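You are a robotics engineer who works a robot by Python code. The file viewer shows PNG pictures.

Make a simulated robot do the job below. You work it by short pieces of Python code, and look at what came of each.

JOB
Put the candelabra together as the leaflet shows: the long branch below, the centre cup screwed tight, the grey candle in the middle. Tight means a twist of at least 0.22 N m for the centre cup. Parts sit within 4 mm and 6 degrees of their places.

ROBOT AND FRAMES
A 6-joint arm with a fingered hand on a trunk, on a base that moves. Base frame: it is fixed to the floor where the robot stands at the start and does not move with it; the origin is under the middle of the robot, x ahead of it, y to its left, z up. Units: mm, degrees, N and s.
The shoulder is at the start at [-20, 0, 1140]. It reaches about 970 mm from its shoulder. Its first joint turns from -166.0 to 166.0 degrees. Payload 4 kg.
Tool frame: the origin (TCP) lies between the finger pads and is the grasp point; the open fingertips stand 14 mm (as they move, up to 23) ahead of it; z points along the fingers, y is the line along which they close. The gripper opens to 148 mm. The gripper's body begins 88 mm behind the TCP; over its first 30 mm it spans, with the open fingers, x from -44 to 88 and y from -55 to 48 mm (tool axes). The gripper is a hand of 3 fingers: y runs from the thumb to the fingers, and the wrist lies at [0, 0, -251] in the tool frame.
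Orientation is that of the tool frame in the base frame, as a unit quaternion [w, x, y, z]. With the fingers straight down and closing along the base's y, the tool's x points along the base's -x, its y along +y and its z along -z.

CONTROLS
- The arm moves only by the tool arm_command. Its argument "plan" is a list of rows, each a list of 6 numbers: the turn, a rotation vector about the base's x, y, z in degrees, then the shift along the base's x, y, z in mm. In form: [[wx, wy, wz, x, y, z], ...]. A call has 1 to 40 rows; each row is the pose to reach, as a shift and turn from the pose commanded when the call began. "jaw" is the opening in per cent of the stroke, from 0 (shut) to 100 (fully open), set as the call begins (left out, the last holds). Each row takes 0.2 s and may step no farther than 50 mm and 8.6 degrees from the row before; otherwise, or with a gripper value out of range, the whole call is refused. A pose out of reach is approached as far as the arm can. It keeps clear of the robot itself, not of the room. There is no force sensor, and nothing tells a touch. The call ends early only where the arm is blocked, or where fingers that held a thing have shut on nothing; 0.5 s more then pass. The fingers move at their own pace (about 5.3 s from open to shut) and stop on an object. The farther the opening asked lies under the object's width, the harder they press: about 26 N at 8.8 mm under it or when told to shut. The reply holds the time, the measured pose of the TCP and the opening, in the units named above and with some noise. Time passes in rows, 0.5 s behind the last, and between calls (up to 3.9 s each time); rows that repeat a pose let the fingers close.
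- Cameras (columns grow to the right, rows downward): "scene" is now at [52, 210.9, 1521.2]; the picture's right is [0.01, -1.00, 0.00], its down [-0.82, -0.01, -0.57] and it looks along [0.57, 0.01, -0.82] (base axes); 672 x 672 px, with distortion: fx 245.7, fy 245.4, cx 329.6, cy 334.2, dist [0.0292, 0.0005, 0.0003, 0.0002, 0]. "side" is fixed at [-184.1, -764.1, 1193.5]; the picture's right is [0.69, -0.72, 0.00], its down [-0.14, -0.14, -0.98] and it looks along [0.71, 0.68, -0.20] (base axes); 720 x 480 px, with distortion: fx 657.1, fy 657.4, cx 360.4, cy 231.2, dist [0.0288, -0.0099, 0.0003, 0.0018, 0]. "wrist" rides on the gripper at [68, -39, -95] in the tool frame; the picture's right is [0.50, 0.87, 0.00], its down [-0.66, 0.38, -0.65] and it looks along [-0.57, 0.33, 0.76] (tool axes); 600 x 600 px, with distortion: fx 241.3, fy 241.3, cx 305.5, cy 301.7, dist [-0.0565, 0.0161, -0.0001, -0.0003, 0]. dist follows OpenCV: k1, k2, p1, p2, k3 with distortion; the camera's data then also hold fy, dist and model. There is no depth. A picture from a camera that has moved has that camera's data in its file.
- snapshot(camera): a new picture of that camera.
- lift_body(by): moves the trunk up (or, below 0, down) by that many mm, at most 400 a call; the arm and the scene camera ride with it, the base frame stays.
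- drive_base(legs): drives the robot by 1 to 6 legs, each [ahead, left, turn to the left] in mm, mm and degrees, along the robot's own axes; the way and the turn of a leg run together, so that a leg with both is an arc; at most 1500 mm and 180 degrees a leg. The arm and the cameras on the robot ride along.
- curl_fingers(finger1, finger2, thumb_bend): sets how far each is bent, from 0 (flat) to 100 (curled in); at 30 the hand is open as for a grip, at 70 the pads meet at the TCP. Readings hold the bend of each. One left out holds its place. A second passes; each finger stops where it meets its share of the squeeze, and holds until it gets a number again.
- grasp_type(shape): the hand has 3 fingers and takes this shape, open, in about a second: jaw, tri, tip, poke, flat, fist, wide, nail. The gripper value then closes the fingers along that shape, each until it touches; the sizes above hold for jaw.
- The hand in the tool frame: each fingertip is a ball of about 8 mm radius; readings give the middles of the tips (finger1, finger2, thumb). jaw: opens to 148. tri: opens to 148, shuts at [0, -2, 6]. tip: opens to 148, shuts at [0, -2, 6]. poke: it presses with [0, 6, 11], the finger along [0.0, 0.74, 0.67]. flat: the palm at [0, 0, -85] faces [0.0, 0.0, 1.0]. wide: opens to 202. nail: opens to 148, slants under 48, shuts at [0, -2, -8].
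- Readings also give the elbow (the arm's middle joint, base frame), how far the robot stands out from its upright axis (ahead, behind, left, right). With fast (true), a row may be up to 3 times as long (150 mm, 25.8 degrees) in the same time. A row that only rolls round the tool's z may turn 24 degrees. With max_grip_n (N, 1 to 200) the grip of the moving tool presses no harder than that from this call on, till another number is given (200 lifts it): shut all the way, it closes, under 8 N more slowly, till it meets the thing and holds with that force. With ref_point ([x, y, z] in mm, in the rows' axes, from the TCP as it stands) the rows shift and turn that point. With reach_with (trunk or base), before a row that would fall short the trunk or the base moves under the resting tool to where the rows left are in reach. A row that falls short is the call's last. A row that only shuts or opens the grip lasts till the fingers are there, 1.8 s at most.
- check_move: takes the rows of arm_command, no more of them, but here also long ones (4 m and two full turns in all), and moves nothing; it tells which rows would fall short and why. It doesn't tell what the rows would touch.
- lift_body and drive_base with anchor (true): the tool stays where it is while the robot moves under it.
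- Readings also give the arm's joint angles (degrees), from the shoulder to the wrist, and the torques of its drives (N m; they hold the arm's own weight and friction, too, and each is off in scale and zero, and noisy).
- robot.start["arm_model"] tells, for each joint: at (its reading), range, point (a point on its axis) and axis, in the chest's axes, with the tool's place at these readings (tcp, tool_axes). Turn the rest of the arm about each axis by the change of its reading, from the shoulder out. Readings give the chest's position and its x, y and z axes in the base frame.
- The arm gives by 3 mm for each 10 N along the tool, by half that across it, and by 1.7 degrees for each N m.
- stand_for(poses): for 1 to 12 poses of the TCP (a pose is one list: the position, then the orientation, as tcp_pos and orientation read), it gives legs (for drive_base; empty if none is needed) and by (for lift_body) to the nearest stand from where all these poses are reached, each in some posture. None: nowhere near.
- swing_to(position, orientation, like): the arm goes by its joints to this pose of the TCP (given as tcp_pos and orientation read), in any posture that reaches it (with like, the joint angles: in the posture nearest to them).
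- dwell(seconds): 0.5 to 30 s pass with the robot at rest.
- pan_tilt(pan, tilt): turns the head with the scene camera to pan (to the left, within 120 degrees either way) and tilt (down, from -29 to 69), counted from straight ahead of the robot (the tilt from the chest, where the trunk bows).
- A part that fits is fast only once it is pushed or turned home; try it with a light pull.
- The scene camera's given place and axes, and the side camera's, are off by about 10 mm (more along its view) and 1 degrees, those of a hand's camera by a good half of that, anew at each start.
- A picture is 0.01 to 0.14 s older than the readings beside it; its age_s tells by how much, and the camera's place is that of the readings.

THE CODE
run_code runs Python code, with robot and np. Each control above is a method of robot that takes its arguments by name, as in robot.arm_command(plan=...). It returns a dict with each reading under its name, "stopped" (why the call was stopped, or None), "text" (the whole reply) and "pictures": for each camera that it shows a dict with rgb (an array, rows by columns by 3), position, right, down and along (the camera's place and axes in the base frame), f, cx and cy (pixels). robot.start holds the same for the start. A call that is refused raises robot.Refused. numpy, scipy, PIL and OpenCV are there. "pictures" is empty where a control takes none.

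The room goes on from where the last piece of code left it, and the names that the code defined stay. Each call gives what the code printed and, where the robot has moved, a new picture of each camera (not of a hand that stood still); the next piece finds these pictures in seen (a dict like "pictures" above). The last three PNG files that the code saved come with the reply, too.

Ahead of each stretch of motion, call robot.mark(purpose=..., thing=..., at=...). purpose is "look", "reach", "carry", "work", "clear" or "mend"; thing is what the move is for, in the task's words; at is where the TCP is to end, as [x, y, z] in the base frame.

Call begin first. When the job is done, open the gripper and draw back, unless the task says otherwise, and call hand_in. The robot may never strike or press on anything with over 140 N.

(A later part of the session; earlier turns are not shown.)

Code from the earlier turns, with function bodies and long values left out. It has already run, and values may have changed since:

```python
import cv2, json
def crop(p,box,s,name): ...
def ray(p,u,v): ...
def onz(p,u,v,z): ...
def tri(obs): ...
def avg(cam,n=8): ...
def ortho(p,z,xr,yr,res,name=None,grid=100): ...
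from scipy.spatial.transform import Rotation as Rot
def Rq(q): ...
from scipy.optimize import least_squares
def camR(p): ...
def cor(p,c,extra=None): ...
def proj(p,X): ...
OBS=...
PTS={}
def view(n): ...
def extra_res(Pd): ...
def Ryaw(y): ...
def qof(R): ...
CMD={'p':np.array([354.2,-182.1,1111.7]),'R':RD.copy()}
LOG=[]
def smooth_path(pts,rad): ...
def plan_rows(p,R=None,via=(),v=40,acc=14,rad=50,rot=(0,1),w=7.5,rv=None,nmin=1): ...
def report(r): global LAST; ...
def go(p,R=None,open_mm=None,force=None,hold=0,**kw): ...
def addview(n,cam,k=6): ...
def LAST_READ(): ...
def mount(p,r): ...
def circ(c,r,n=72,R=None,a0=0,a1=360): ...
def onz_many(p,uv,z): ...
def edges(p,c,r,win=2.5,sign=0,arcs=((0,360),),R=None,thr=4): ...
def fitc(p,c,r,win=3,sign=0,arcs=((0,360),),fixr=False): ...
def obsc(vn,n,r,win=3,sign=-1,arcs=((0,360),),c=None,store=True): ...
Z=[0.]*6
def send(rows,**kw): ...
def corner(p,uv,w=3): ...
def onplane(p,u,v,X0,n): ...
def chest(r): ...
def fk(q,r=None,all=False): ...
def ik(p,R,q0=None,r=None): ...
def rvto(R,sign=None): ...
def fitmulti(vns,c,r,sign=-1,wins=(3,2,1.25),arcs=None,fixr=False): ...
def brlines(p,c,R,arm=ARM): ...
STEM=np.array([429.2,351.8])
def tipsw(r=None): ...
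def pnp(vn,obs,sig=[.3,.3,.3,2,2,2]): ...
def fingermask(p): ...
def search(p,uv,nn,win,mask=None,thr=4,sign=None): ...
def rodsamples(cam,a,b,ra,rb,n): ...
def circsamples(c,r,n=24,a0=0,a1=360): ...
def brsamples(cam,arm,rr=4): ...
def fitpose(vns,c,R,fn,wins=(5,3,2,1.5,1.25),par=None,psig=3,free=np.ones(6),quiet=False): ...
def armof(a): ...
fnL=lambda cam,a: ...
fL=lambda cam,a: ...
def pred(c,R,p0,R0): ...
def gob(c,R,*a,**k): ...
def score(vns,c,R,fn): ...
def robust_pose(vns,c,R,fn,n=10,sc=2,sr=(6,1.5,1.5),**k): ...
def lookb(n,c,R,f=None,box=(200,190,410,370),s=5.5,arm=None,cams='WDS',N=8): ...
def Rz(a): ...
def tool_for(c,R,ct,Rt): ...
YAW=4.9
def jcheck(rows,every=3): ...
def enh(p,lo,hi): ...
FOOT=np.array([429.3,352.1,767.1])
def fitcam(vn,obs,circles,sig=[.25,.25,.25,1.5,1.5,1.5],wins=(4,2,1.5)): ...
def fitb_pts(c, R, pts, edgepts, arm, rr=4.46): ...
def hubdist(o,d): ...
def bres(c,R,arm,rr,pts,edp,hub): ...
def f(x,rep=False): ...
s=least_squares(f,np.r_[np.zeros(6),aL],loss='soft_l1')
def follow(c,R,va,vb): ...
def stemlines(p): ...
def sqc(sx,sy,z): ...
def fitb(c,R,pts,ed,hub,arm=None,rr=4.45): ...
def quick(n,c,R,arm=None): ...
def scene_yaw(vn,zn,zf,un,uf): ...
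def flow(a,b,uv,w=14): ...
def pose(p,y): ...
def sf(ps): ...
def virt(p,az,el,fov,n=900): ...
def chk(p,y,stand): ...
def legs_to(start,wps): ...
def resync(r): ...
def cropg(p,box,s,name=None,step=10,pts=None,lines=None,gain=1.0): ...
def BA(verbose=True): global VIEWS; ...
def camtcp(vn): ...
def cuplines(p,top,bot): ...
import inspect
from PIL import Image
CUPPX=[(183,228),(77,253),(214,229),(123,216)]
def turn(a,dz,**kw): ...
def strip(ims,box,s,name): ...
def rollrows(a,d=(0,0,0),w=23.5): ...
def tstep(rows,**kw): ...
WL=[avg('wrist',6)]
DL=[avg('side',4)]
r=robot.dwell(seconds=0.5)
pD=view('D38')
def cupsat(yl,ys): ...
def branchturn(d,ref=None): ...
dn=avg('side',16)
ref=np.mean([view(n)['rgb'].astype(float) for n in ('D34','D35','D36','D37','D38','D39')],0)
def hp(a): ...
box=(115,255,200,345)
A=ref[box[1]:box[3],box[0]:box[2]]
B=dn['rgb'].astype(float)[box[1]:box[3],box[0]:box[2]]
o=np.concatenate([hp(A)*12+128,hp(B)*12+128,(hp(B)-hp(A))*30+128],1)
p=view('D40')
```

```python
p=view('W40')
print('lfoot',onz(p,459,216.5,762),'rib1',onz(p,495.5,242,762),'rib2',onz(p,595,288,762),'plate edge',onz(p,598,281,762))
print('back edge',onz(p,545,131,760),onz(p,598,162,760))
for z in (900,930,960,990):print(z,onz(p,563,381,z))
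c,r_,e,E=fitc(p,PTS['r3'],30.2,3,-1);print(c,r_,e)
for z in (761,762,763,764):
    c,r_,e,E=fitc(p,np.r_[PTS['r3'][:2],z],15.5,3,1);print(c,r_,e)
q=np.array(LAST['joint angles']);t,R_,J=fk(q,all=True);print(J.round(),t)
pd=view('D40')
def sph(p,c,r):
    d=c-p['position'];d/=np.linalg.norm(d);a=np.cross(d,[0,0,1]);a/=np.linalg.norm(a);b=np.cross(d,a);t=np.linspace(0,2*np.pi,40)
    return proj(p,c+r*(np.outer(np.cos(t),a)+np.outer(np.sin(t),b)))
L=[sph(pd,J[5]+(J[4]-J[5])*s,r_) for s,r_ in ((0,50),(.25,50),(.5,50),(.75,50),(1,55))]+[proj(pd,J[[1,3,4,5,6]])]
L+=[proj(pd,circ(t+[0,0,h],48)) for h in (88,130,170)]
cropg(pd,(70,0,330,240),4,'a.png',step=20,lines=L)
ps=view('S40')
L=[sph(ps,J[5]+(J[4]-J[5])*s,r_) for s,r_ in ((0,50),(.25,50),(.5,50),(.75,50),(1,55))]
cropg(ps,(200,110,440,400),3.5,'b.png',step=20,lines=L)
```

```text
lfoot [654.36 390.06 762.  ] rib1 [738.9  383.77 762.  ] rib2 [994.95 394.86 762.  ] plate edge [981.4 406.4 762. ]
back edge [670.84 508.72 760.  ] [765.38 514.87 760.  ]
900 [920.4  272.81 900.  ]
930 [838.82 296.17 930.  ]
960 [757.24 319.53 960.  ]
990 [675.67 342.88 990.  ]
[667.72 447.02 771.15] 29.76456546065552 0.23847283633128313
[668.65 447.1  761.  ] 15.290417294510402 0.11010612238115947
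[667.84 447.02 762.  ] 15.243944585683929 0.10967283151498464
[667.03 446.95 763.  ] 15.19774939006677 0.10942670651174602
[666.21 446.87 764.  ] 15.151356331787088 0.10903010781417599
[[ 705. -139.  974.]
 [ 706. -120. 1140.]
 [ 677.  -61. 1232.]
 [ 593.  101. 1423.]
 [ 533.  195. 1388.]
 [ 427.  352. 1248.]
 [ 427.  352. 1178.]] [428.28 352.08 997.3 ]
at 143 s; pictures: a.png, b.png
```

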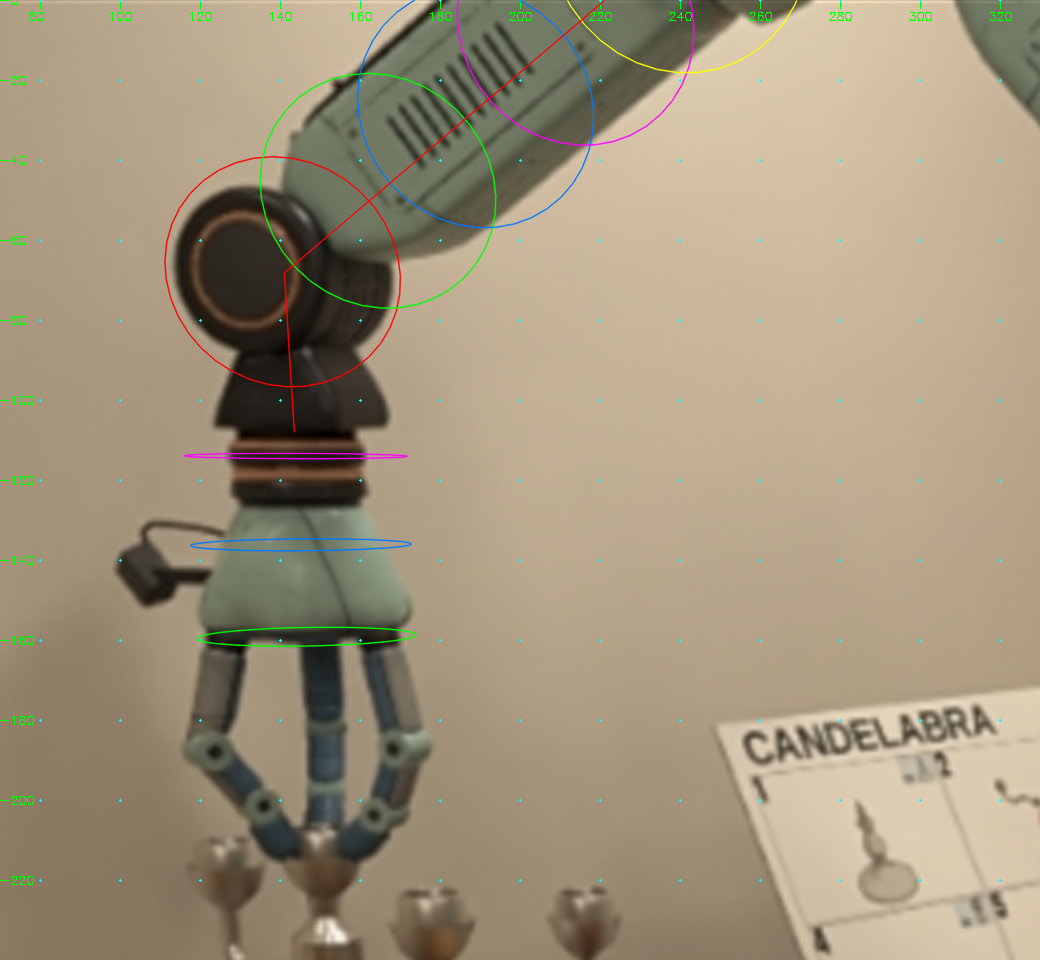

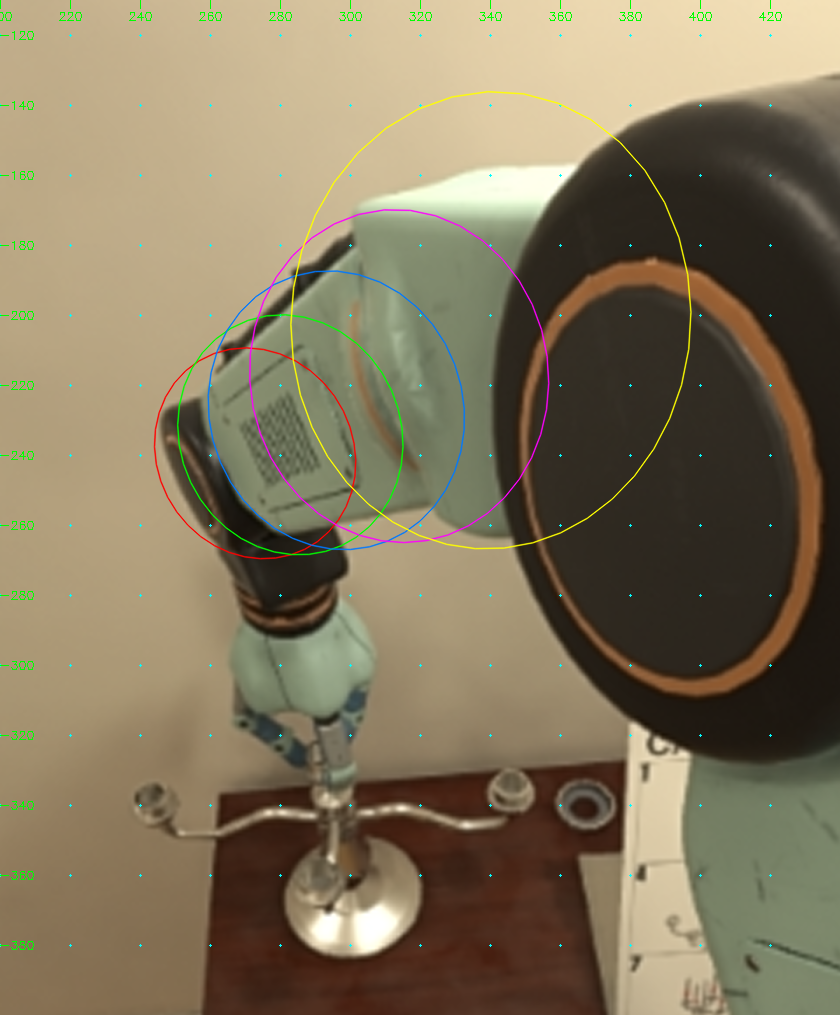

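```python
def seg(a,b,s=6):
    a,b=np.array(a,float),np.array(b,float);n=max(2,int(np.linalg.norm(b-a)/s));return np.linspace(a,b,n)
def handpts(p,R,op):
    rt=8+op/2;o=[]
    rk=np.interp(op,[20,60,100,148],[54,62,72,85]);rm=np.interp(op,[20,60,100,148],[36,53,68,86])
    for az in (30,150,270):
        e=np.array([np.cos(np.radians(az)),np.sin(np.radians(az)),0]);k=np.array([0,0,1.])
        P=[e*38-88*k,e*rk-42*k,e*rm-14*k,e*rt+6*k]
        for a,b,r_ in zip(P[:-1],P[1:],(10,9,8)):o+=[(*x,r_) for x in seg(a,b)]
    o+=[(0,0,-z,r_) for z,r_ in ((125,42),(140,36),(160,32),(185,40),(205,40))]
    o+=[(38*np.cos(a),38*np.sin(a),-98,13) for a in np.linspace(0,6.28,16)]
    o+=[(75,-43,-107,20),(55,-32,-110,15)]
    o=np.array(o,float);o[:,:3]=o[:,:3]@R.T+p;return o
def armpts(q,r=None):
    J=fk(q,r,all=True)[2];d=(J[4]-J[5])/np.linalg.norm(J[4]-J[5])
    return np.r_[[(*x,50) for x in seg(J[5],J[4],10)],[(*x,58) for x in seg(J[4],J[3],10)],[(*x,65) for x in seg(J[3],J[1],10)]]
lTN,lTF=PTS['lTN'],PTS['lTF'];dl=np.array([5.5,-148,-263])
OBST={'leaf':np.concatenate([np.c_[seg(lTN+dl*t,lTF+dl*t,5),np.full(83,1.5)] for t in np.linspace(0,1,40)]),
 'ribs':np.concatenate([np.c_[(s:=seg(a,b,4)),np.full(len(s),1.)] for a,b in (((739,384,762),(742,322,966)),((995,394.5,762),(998,332,966)))])}
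YL,YS=YAW-3.2,YAW-4.7
e2=lambda a:np.array([np.cos(np.radians(a)),np.sin(np.radians(a))])
CUPS={'R':np.r_[STEM+145*e2(YL),946.6],'L':np.r_[STEM-145*e2(YL),946.6],'F':np.r_[STEM+95*e2(YS+90),978.8],'N':np.r_[STEM-95*e2(YS+90),978.8],'C':np.r_[STEM,995.5]}
for k,c in CUPS.items():OBST['cup'+k]=np.r_[np.c_[circ(c-[0,0,1],13,16),np.ones(16)],np.c_[circ(c-[0,0,15],18.5,16),np.ones(16)],[[*(c-[0,0,25]),14],[*(c-[0,0,45]),10]]]
for i in range(5):
    c=PTS['c%d'%i];s=seg(c-[0,0,10],np.r_[c[:2],795]);OBST['c%d'%i]=np.c_[s,np.full(len(s),10.)]
from scipy.spatial.distance import cdist
def clear(p,R,op,q0=None,r=None,skip=(),extra=None):
    q,e=ik(p,R,q0,r);H=handpts(p,R,op);A=armpts(q,r);o={}
    parts=[('h',H),('a',A)]+([('x',np.c_[extra[:,:3]@R.T+p,extra[:,3]])] if extra is not None else [])
    for nm,B in parts:
        for k,O in OBST.items():
            if k not in skip:o[nm+':'+k]=(cdist(B[:,:3],O[:,:3])-B[:,3:]-O[:,3]).min()
        o[nm+':wall']=(515+(B[:,0]-430)/15-B[:,1]-B[:,3]).min()
    return q,e,sorted([(round(float(v)),k) for k,v in o.items()])
def pathclear(rows,op,skip=(),extra=None,every=1):
    q=None
    for i,rw in enumerate(rows):
        p=CMD['p']+rw[3:];q,e,o=clear(p,Rot.from_rotvec(rw[:3],degrees=True).as_matrix()@CMD['R'],op,q,skip=skip,extra=extra)
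        if i%every==0 or i==len(rows)-1:print(i,p.round(),q.round(),round(e,1),o[:3])
print(CUPS)
for n in ('r3','r4','r2'):
    for y in (-10,-20):
        q,e,o=clear(np.r_[PTS[n][:2],775],Ryaw(y),74,[0,40,0,80,0,50,0]);print(n,y,q.round(),round(e,1),o[:4])
```

```text
Traceback (most recent call last):
  File "code84", line 23, in <module>
    for k,c in CUPS.items():OBST['cup'+k]=np.r_[np.c_[circ(c-[0,0,1],13,16),np.ones(16)],np.c_[circ(c-[0,0,15],18.5,16),np.ones(16)],[[*(c-[0,0,25]),14],[*(c-[0,0,45]),10]]]
                                                ~~~~~^^^^^^^^^^^^^^^^^^^^^^^^^^^^^^^^^^^
ValueError: all the input array dimensions except for the concatenation axis must match exactly, but along dimension 0, the array at index 0 has size 17 and the array at index 1 has size 16
at 143 s; pictures: none, as the robot has not moved
```

```python
wr=lambda X,r:np.c_[X,np.full(len(X),float(r))]
def cupobst(c,ring=False):
    o=[wr(circ(c-[0,0,1],13,16),1),wr(circ(c-[0,0,15],18.5,16),1),np.array([[*(c-[0,0,25]),14],[*(c-[0,0,45]),10]])]
    if ring:o.append(wr(circ(c-[0,0,5],28,32),2.5))
    return np.concatenate(o)
for k,c in CUPS.items():OBST['cup'+k]=cupobst(c)
for i in range(5):
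    c=PTS['c%d'%i];OBST['c%d'%i]=wr(seg(c-[0,0,10],np.r_[c[:2],795]),10)
from scipy.spatial.distance import cdist
def clear(p,R,op,q0=None,r=None,skip=(),extra=None):
    q,e=ik(p,R,q0,r);H=handpts(p,R,op);A=armpts(q,r);o={}
    parts=[('h',H),('a',A)]+([('x',np.c_[extra[:,:3]@R.T+p,extra[:,3]])] if extra is not None else [])
    for nm,B in parts:
        for k,O in OBST.items():
            if k not in skip:o[nm+':'+k]=(cdist(B[:,:3],O[:,:3])-B[:,3:]-O[:,3]).min()
        o[nm+':wall']=(515+(B[:,0]-430)/15-B[:,1]-B[:,3]).min()
    return q,e,sorted([(round(float(v)),k) for k,v in o.items()])
def pathclear(rows,op,skip=(),extra=None,every=1):
    q=None
    for i,rw in enumerate(rows):
        p=CMD['p']+rw[3:];q,e,o=clear(p,Rot.from_rotvec(rw[:3],degrees=True).as_matrix()@CMD['R'],op,q,skip=skip,extra=extra)
        if i%every==0 or i==len(rows)-1:print(i,p.round(),q.round(),round(e,1),o[:3])
print(CUPS)
for n in ('r3','r4','r2'):
    for y in (-10,-20):
        q,e,o=clear(np.r_[PTS[n][:2],775],Ryaw(y),74,[0,40,0,80,0,50,0]);print(n,y,q.round(),round(e,1),o[:4])
H=handpts(np.array(LAST['tcp_pos']),Rq(LAST['orientation']),23)
cropg(pd,(70,60,250,240),5,'a.png',step=20,lines=[sph(pd,h[:3],h[3]) for h in H[::2]]+[sph(pd,h[:3],h[3]) for h in H[-2:]])
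```

```text
{'R': array([574.14, 356.1 , 946.6 ]), 'L': array([284.26, 347.5 , 946.6 ]), 'F': array([428.87, 446.8 , 978.8 ]), 'N': array([429.53, 256.8 , 978.8 ]), 'C': array([429.2, 351.8, 995.5])}
r3 -10 [-6. 54.  0. 86. -1. 34. 15.] 0.0 [(29, 'h:wall'), (30, 'a:leaf'), (34, 'a:wall'), (35, 'h:cupR')]
r3 -20 [-6. 54.  0. 86. -1. 34. 25.] 0.0 [(21, 'h:wall'), (30, 'a:leaf'), (34, 'a:wall'), (49, 'h:cupR')]
r4 -10 [14. 57.  0. 79.  3. 38. -8.] 0.0 [(23, 'a:leaf'), (40, 'h:wall'), (46, 'a:wall'), (61, 'h:leaf')]
r4 -20 [14. 57.  0. 79.  3. 38.  2.] 0.0 [(23, 'a:leaf'), (33, 'h:wall'), (46, 'a:wall'), (61, 'h:leaf')]
r2 -10 [ 26.  40.   0. 145. -14. -12.  -4.] 0.0 [(51, 'h:leaf'), (55, 'h:c0'), (99, 'a:c0'), (109, 'h:c1')]
r2 -20 [ 26.  40.   0. 145. -14. -12.   6.] 0.0 [(45, 'h:leaf'), (49, 'h:c0'), (99, 'a:c0'), (104, 'h:c1')]
at 143 s; pictures: a.png
```

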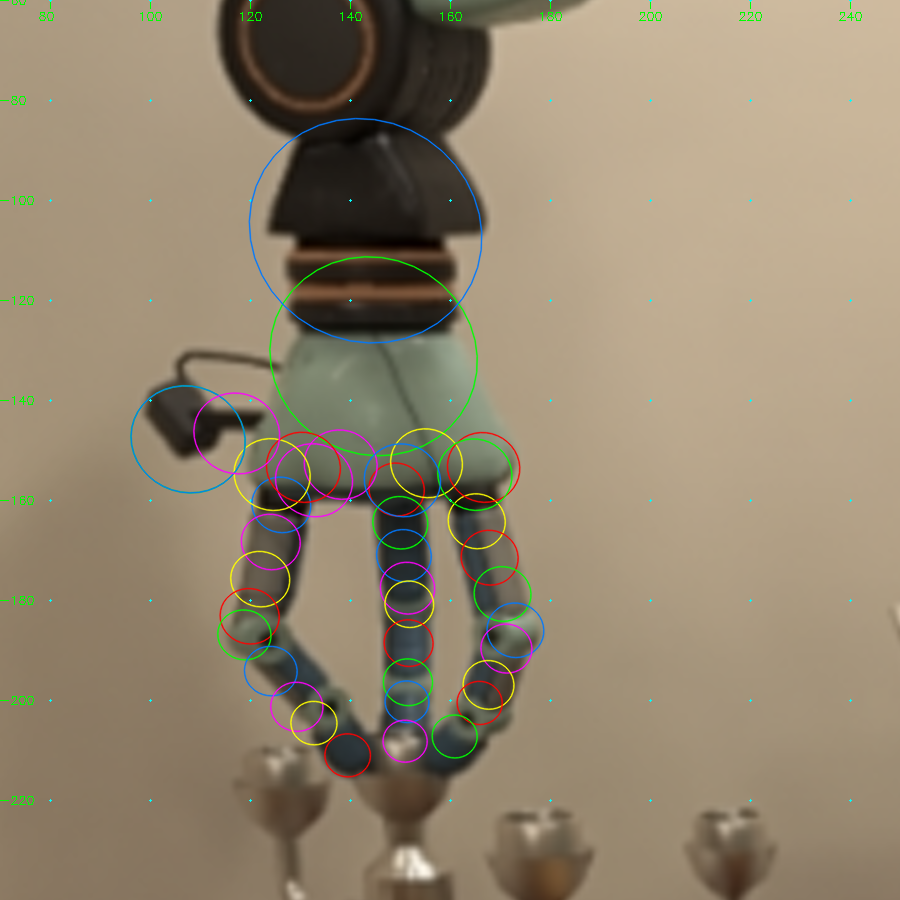

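```python
def shifted(pre,fn):
    # rows 'pre' followed by rows planned from their end
    p0,R0=CMD['p'].copy(),CMD['R'].copy();a=np.array(pre[-1],float)
    CMD['p']=p0+a[3:];CMD['R']=Rot.from_rotvec(a[:3],degrees=True).as_matrix()@R0
    try:rows=fn()
    finally:CMD['p'],CMD['R']=p0,R0
    return pre+[[*map(float,(Rot.from_rotvec(r_[:3],degrees=True)*Rot.from_rotvec(a[:3],degrees=True)).as_rotvec(degrees=True)),*map(float,a[3:]+r_[3:])] for r_ in rows]
tgt=np.r_[PTS['r3'][:2]+[1,0],812]
rows=shifted([[0,0,.4,0,0,2.5],[0,0,.7,0,0,5],[0,0,.7,0,0,6],[0,0,.7,0,0,7]],lambda:plan_rows(tgt,Ryaw(-10),via=[(430,352,1040),(560,435,1040),(668,449,1015)],rad=60,rot=(.08,.5),v=38))
pathclear(rows,74,skip=('cupC',))
print(robot.check_move(plan=rows)['text'])
```

```text
0 [430. 352. 993.] [-34.  30.   0.  92.  -5.  53. 130.] 0.0 [(34, 'h:cupN'), (43, 'h:cupF'), (62, 'h:wall')]
1 [430. 352. 995.] [-34.  30.   0.  92.  -5.  53. 130.] 0.0 [(36, 'h:cupN'), (44, 'h:cupF'), (62, 'h:wall')]
2 [430. 352. 996.] [-34.  30.   0.  92.  -5.  53. 130.] 0.0 [(36, 'h:cupN'), (45, 'h:cupF'), (62, 'h:wall')]
3 [430. 352. 997.] [-34.  30.   0.  92.  -5.  53. 130.] 0.0 [(37, 'h:cupN'), (45, 'h:cupF'), (62, 'h:wall')]
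4 [ 430.  352. 1001.] [-34.  29.   0.  91.  -5.  54. 130.] 0.0 [(38, 'h:cupN'), (46, 'h:cupF'), (62, 'h:wall')]
5 [ 431.  353. 1011.] [-34.  29.   0.  91.  -4.  55. 130.] 0.0 [(44, 'h:cupN'), (50, 'h:cupF'), (61, 'h:wall')]
6 [ 438.  357. 1025.] [-33.  28.   0.  90.  -4.  57. 129.] 0.0 [(57, 'h:cupF'), (57, 'h:cupN'), (57, 'h:wall')]
7 [ 450.  365. 1035.] [-31.  27.   0.  89.  -4.  58. 123.] 0.0 [(52, 'h:wall'), (62, 'h:cupF'), (75, 'h:cupN')]
8 [ 464.  374. 1039.] [-30.  27.   0.  88.  -4.  59. 114.] 0.0 [(49, 'h:wall'), (65, 'h:cupF'), (93, 'a:wall')]
9 [ 479.  383. 1040.] [-28.  27.   0.  88.  -4.  59. 104.] 0.0 [(48, 'h:wall'), (69, 'h:cupF'), (85, 'a:wall')]
10 [ 493.  392. 1040.] [-26.  27.   0.  87.  -3.  60.  95.] 0.0 [(47, 'h:wall'), (73, 'h:cupF'), (77, 'a:wall')]
11 [ 508.  402. 1040.] [-24.  28.   0.  86.  -3.  60.  85.] 0.0 [(43, 'h:wall'), (69, 'a:wall'), (76, 'h:cupF')]
12 [ 523.  411. 1040.] [-22.  28.   0.  85.  -3.  60.  76.] 0.0 [(35, 'h:wall'), (61, 'a:wall'), (82, 'h:cupF')]
13 [ 538.  419. 1039.] [-21.  29.   0.  85.  -3.  61.  67.] 0.0 [(29, 'h:wall'), (54, 'a:wall'), (76, 'h:leaf')]
14 [ 553.  426. 1038.] [-19.  29.   0.  84.  -2.  61.  57.] 0.0 [(24, 'h:wall'), (48, 'a:wall'), (74, 'h:leaf')]
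15 [ 569.  432. 1036.] [-17.  29.   0.  84.  -2.  61.  48.] 0.0 [(23, 'h:wall'), (43, 'a:wall'), (78, 'h:leaf')]
16 [ 586.  437. 1033.] [-15.  29.   0.  84.  -2.  60.  39.] 0.0 [(23, 'h:wall'), (39, 'a:wall'), (77, 'h:cupR')]
17 [ 602.  440. 1030.] [-13.  30.   0.  84.  -2.  60.  29.] 0.0 [(25, 'h:wall'), (36, 'a:wall'), (71, 'h:leaf')]
18 [ 619.  443. 1026.] [-12.  30.   0.  84.  -2.  60.  20.] 0.0 [(30, 'h:wall'), (35, 'a:wall'), (51, 'h:leaf')]
19 [ 635.  445. 1020.] [-10.  30.   0.  85.  -1.  59.  18.] 0.0 [(29, 'h:wall'), (34, 'a:wall'), (40, 'h:leaf')]
20 [ 649.  446. 1010.] [-9. 31.  0. 85. -1. 57. 17.] 0.0 [(28, 'h:wall'), (32, 'h:leaf'), (33, 'a:wall')]
21 [659. 448. 996.] [-7. 32.  0. 86. -1. 56. 16.] 0.0 [(26, 'h:leaf'), (27, 'h:wall'), (33, 'a:wall')]
22 [665. 448. 980.] [-7. 33.  0. 86. -1. 54. 15.] 0.0 [(23, 'h:leaf'), (27, 'h:wall'), (32, 'a:wall')]
23 [668. 448. 963.] [-7. 34.  0. 87. -1. 52. 15.] 0.0 [(27, 'h:wall'), (28, 'h:leaf'), (32, 'a:wall')]
24 [668. 448. 946.] [-6. 36.  0. 88. -1. 50. 15.] 0.0 [(27, 'h:wall'), (33, 'a:wall'), (37, 'h:leaf')]
25 [668. 448. 929.] [-6. 37.  0. 88. -1. 48. 15.] 0.0 [(27, 'h:wall'), (33, 'a:wall'), (45, 'h:leaf')]
26 [668. 448. 911.] [-6. 39.  0. 88. -1. 46. 15.] 0.0 [(28, 'h:wall'), (33, 'a:wall'), (48, 'h:leaf')]
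27 [668. 448. 894.] [-6. 41.  0. 89. -1. 44. 15.] 0.0 [(28, 'h:wall'), (33, 'a:wall'), (54, 'h:cupR')]
28 [668. 447. 877.] [-6. 42.  0. 89. -1. 42. 15.] 0.0 [(28, 'h:wall'), (33, 'a:wall'), (42, 'h:cupR')]
29 [668. 447. 860.] [-6. 44.  0. 88. -1. 41. 15.] 0.0 [(28, 'h:wall'), (34, 'a:wall'), (34, 'h:cupR')]
30 [668. 447. 842.] [-6. 46.  0. 88. -1. 39. 15.] 0.0 [(27, 'h:cupR'), (28, 'h:wall'), (34, 'a:wall')]
31 [668. 447. 826.] [-6. 48.  0. 88. -1. 38. 15.] 0.0 [(24, 'h:cupR'), (29, 'h:wall'), (34, 'a:wall')]
32 [668. 447. 816.] [-6. 49.  0. 88. -1. 37. 15.] 0.0 [(24, 'h:cupR'), (29, 'h:wall'), (34, 'a:wall')]
33 [668. 447. 812.] [-6. 49.  0. 87. -1. 37. 15.] 0.0 [(25, 'h:cupR'), (29, 'h:wall'), (34, 'a:wall')]
every row is in reach
fingertips at the last pose, as now bent (base frame): [[650.0, 460.0, 806.0], [685.0, 455.0, 806.0], [664.0, 430.0, 806.0]]
at 143 s; pictures: scene, wrist, side
```

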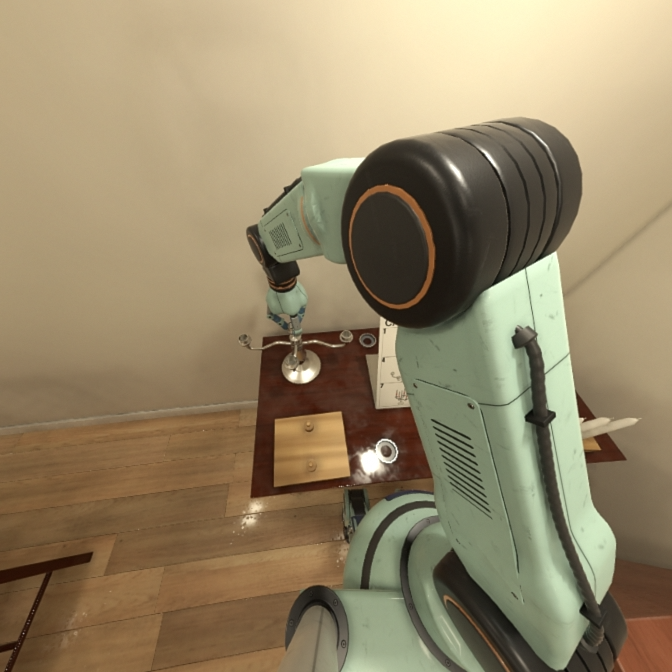

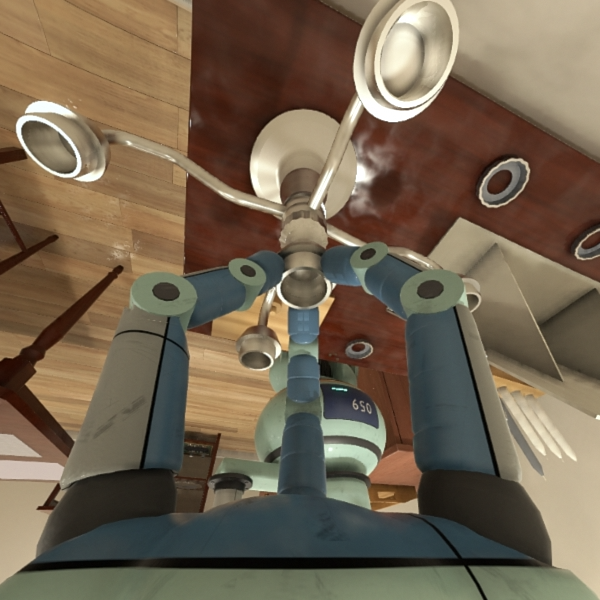

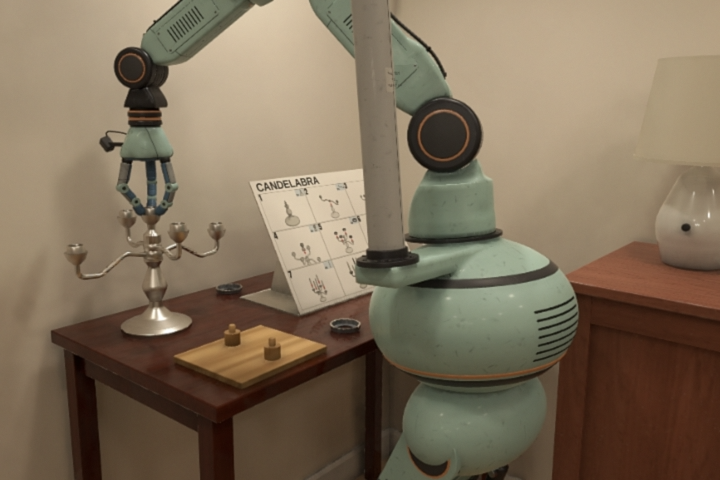

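```python
robot.mark(purpose='clear',thing='centre cup',at=[432,353,1028])
send([[0,0,.4,0,0,2.5],[0,0,.7,0,0,5],[0,0,.7,0,0,6],[0,0,.7,0,0,8],[0,0,.7,0,0,16],[0,0,2,0,0,28],[0,0,5,2,1,38]],jaw=74/1.48,max_grip_n=10)
addview('W41','wrist');addview('D41','side')
print(branchturn(view('D41')))
robot.mark(purpose='reach',thing='drip ring',at=[667,447,775])
rows=plan_rows(tgt,Ryaw(-12),via=[(560,432,1040),(668,451,1015)],rad=60,rot=(0,.5),v=38)
send(rows)
addview('W42','wrist');addview('D42','side');addview('S42','scene')
p=view('W42')
c,r_,e,E=fitc(p,PTS['r3'],30.2,4,-1);print(c,r_,e)
c2,r2_,e,E=fitc(p,np.r_[c[:2],763],15.2,4,1);print(c2,r2_,e)
u=proj(p,[c])[0]
cropg(p,(int(u[0]-110),int(u[1]-80),int(u[0]+110),int(u[1]+110)),5,'a.png',step=20,lines=[proj(p,circ(c,r_)),proj(p,circ(c2,r2_))])
pd=view('D42');u=proj(pd,[c])[0]
cropg(pd,(int(u[0]-45),int(u[1]-60),int(u[0]+45),int(u[1]+20)),11,'b.png',step=10,lines=[sph(pd,t,8) for t in tipsw()],gain=1.5)
```

```text
t 144.8 stop None tcp [ 429.4  353.9 1029.5] err [-2.7   1.2   1.08] rot err [-0.   -0.    0.06] grip 74.0
   tips [[38.3, 21.7, 6.0], [-39.3, 22.1, 5.8], [-1.0, -45.0, 6.9]] q [-33.9  27.4   0.   89.3  -4.4  57.7 125.5] tau [ -2.1  -12.3    0.21 -10.44   0.16   0.1    0.09]
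(array([-3.05, -4.9 ]), array([-0.12, -0.05, -0.04, -0.  , -0.07,  0.14, -0.08,  0.28]))
t 149.9 stop None tcp [666.9 448.  812.1] err [-1.09  1.26  0.1 ] rot err [-0.22  0.14 -0.17] grip 73.9
   tips [[38.3, 21.7, 6.0], [-39.3, 22.1, 5.8], [-1.0, -45.0, 6.9]] q [-6.3 49.5  0.  86.9 -1.  37.1 16.8] tau [ -0.67 -15.87   0.06  -7.14   0.2    0.04  -0.01]
[667.07 447.04 771.15] 29.74234204822762 0.3179374695475268
[666.52 446.88 763.  ] 15.333516271488145 0.0635047872461243
at 150 s; pictures: scene, wrist, side, a.png, b.png
```

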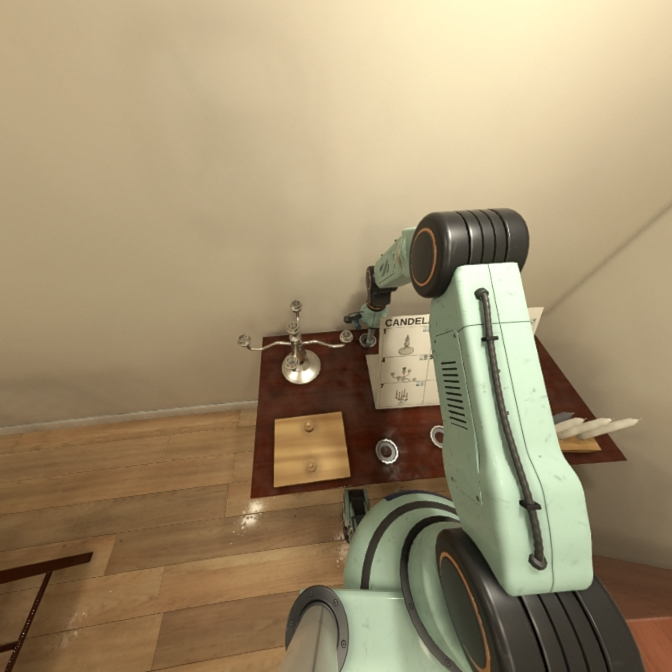

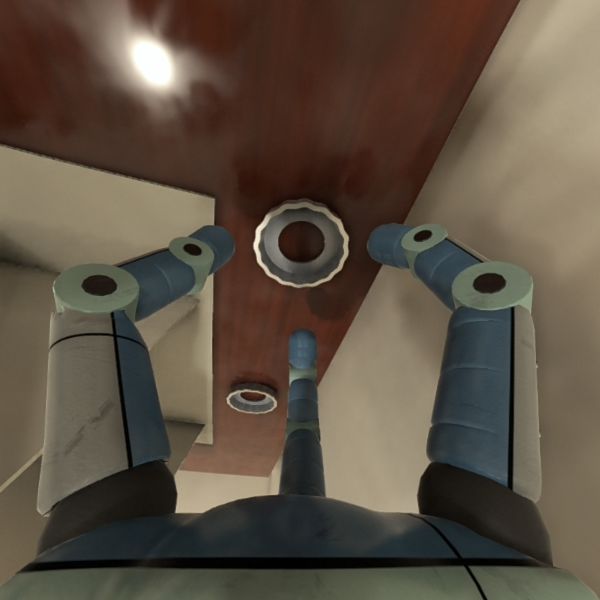

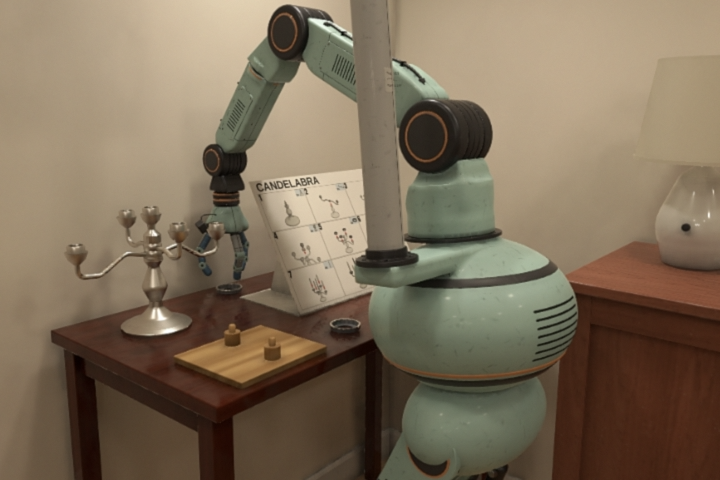

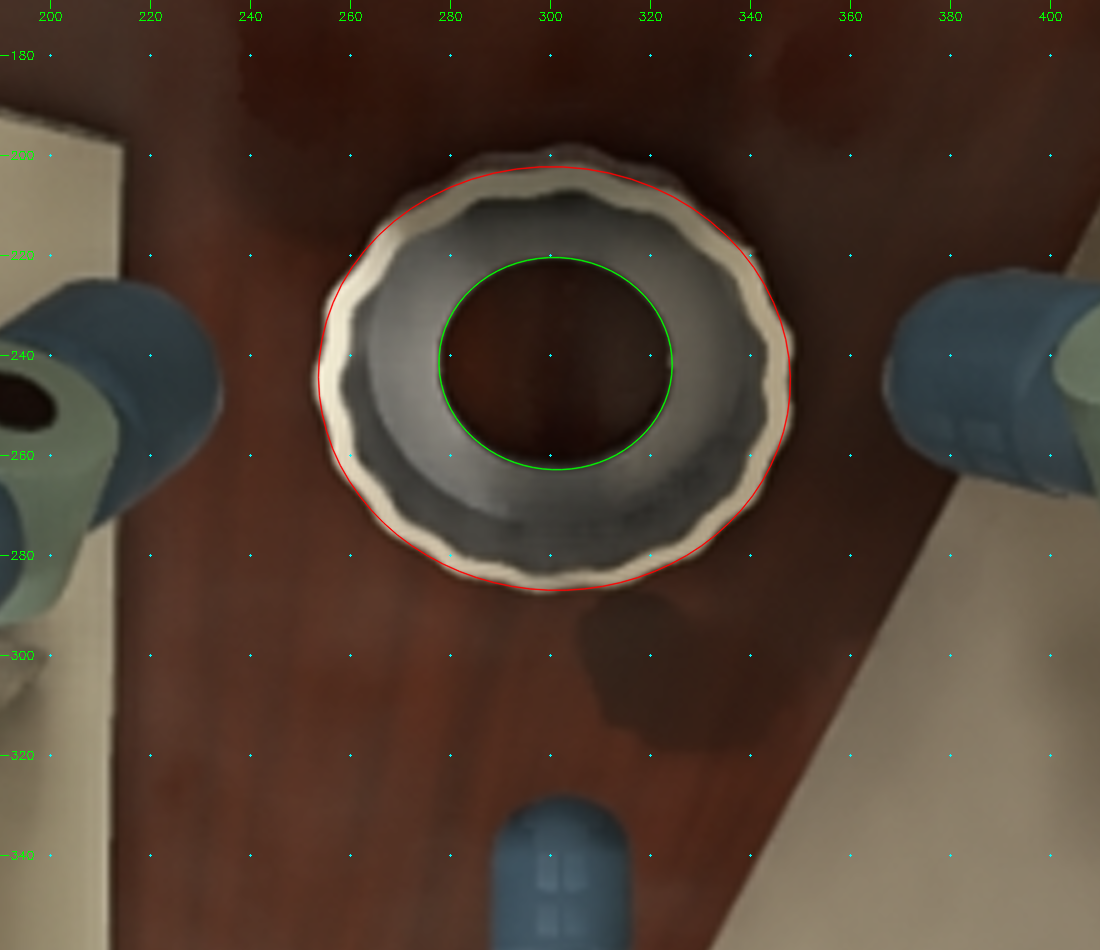

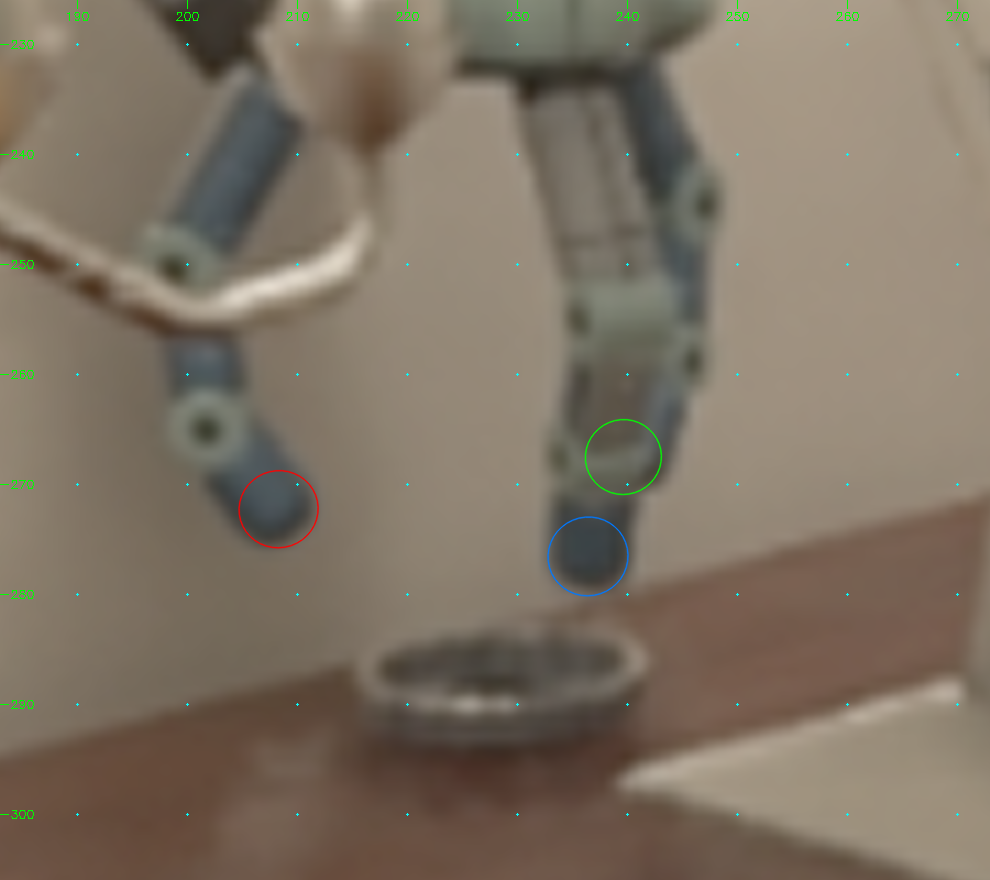

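```python
t=camtcp('W42');print(t)
d=np.r_[(c[:2]+c2[:2])/2,775.0]-t;d[2]=775-(t[2]+812)/2;print(d)
go(CMD['p']+d,v=12,acc=6)
addview('W43','wrist',10);addview('D43','side')
p=view('W43');print(camtcp('W43'))
c,r_,e,E=fitc(p,c,29.8,4,-1);print(c,r_,e)
c2,r2_,e,E=fitc(p,c2,15.3,4,1);print(c2,r2_,e)
u=proj(p,[c])[0]
cropg(p,(int(u[0]-110),int(u[1]-80),int(u[0]+110),int(u[1]+110)),5,'a.png',step=20,lines=[proj(p,circ(c,r_)),proj(p,circ(c2,r2_))])
pd=view('D43');u=proj(pd,[c])[0]
cropg(pd,(int(u[0]-35),int(u[1]-35),int(u[0]+35),int(u[1]+20)),14,'b.png',step=10,lines=[sph(pd,t,8) for t in tipsw()],gain=1.7)
```

```text
[667.58 448.23 812.63]
[ -0.78  -1.28 -37.32]
t 151.2 stop None tcp [666.7 447.6 776.1] err [-0.51  2.14  1.42] rot err [-0.1   0.13 -0.17] grip 73.9
   tips [[38.3, 21.7, 6.0], [-38.8, 22.1, 5.8], [-1.0, -45.0, 6.9]] q [-6.3 53.7  0.  85.6 -1.2 34.1 17. ] tau [ -1.11 -15.08   0.19  -6.76   0.15   0.12   0.04]
[667.4  446.72 775.09]
[667.35 446.49 771.15] 29.754109850844948 0.25408939519937057
[666.96 446.27 763.  ] 15.375951891686892 0.05345236709587553
at 151 s; pictures: scene, wrist, side, a.png, b.png
```

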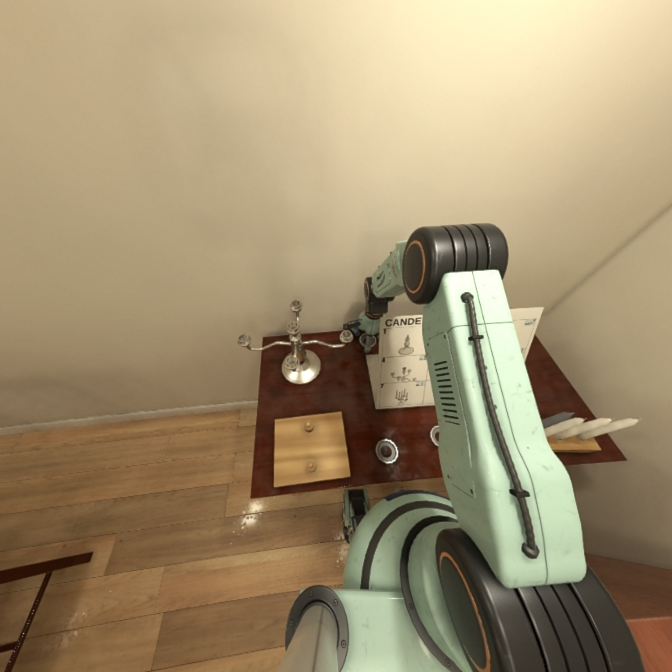

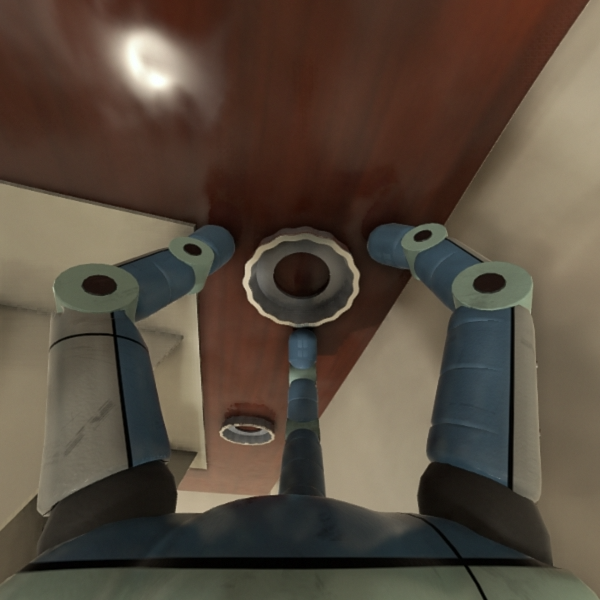

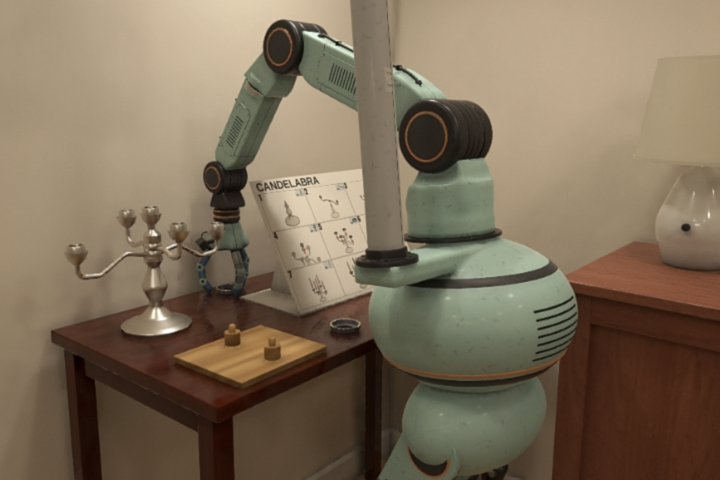

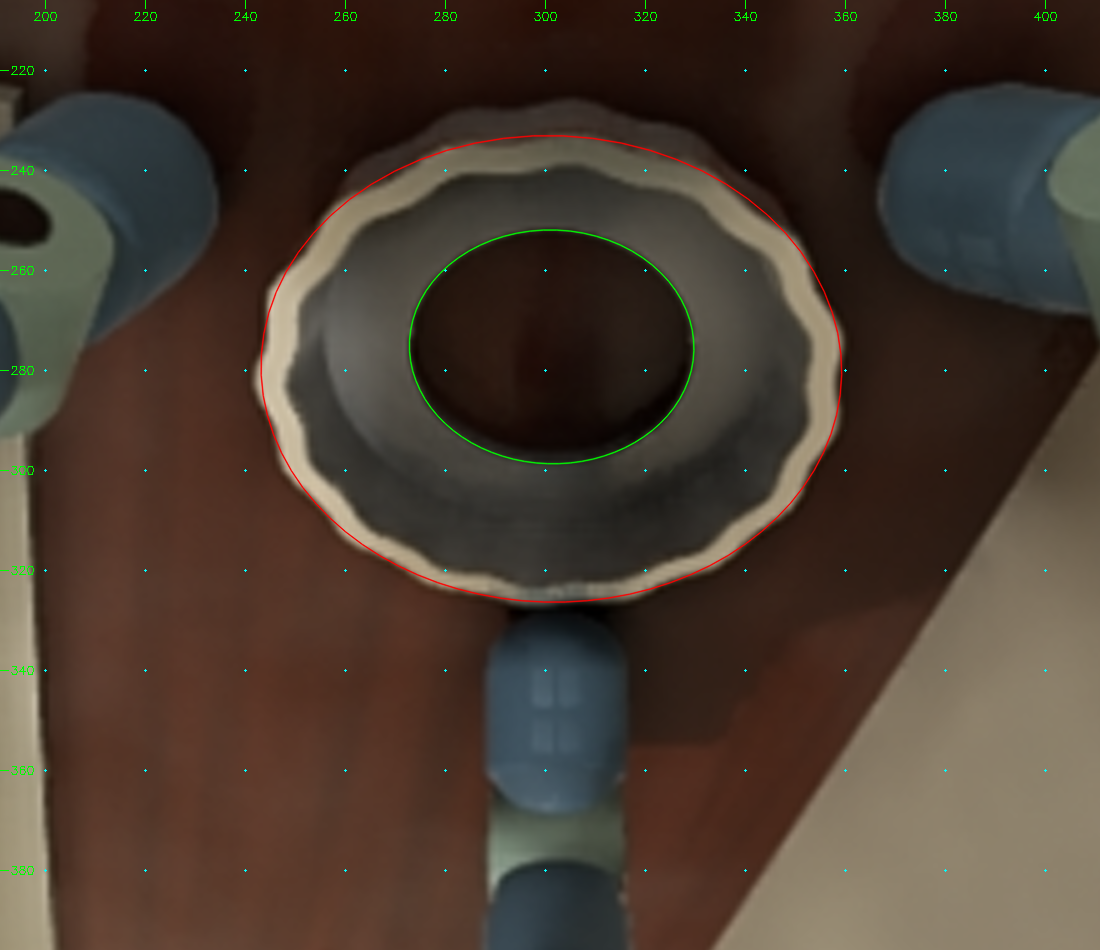

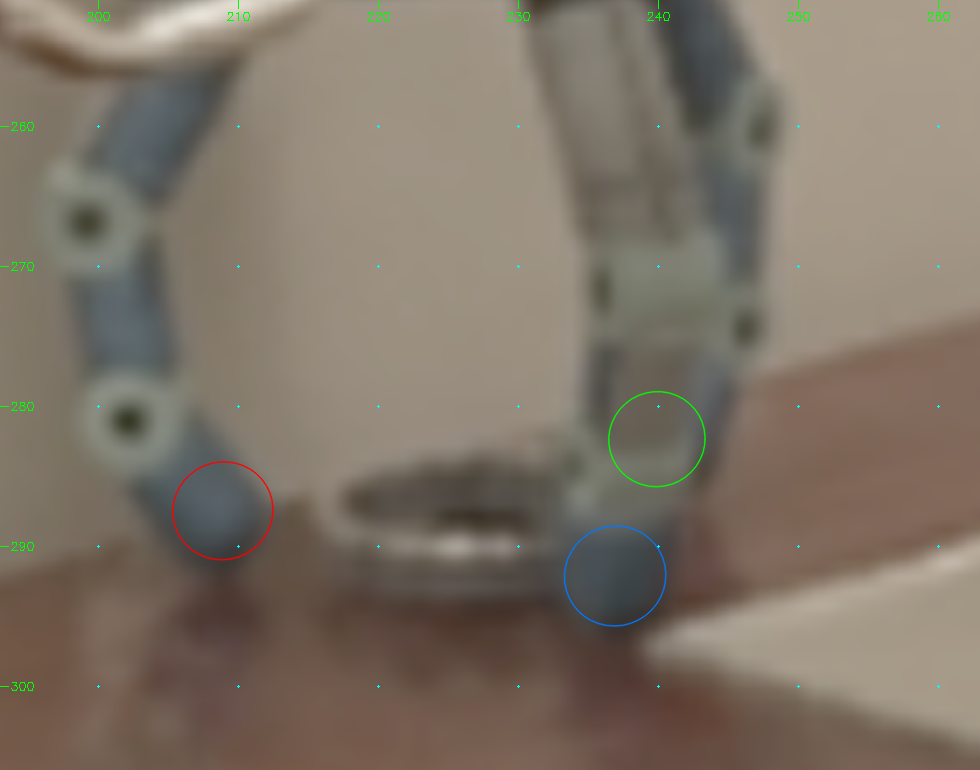

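```python
send([Z],jaw=0,max_grip_n=8)
if LAST['grip_width']>61: send([Z],jaw=0,max_grip_n=8)
a=avg('wrist',3)
robot.mark(purpose='carry',thing='drip ring',at=[429,447,980])
send([[0,0,0,0,0,z] for z in (3,9,17,25)])
addview('W44','wrist',10);addview('D44','side')
RINGPX=[(250,280),(355,280),(302,236),(302,322)]
print(flow(a,view('W44'),RINGPX))
p=view('W44')
cropg(p,(190,200,410,390),5,'a.png',step=20)
pd=view('D44');u=proj(pd,[CMD['p']])[0]
cropg(pd,(int(u[0]-35),int(u[1]-35),int(u[0]+35),int(u[1]+20)),14,'b.png',step=10,gain=1.5)
```

```text
t 152.5 stop None tcp [666.8 447.4 776. ] err [-0.41  1.94  1.32] rot err [-0.11  0.01  0.07] grip 52.6
   tips [[30.3, 17.7, 5.7], [-30.2, 18.8, 6.1], [-0.6, -32.1, 6.7]] q [-6.4 53.7  0.  85.7 -1.2 34.  16.7] tau [ -0.6  -14.87  -0.13  -7.88   0.16   0.13  -0.04]
t 153.7 stop None tcp [667.1 447.2 802.4] err [-0.11  1.74  2.72] rot err [-0.11  0.01  0.07] grip 52.8
   tips [[30.3, 17.7, 5.7], [-30.2, 18.8, 6.1], [-0.6, -32.1, 6.7]] q [-6.4 50.6  0.  86.9 -1.2 35.9 16.7] tau [ -0.8  -15.48   0.1   -7.78   0.07   0.17   0.08]
[[ 0.37  0.66]
 [ 0.34  0.22]
 [ 0.71  0.23]
 [-0.37  0.12]]
at 154 s; pictures: scene, wrist, side, a.png, b.png
```

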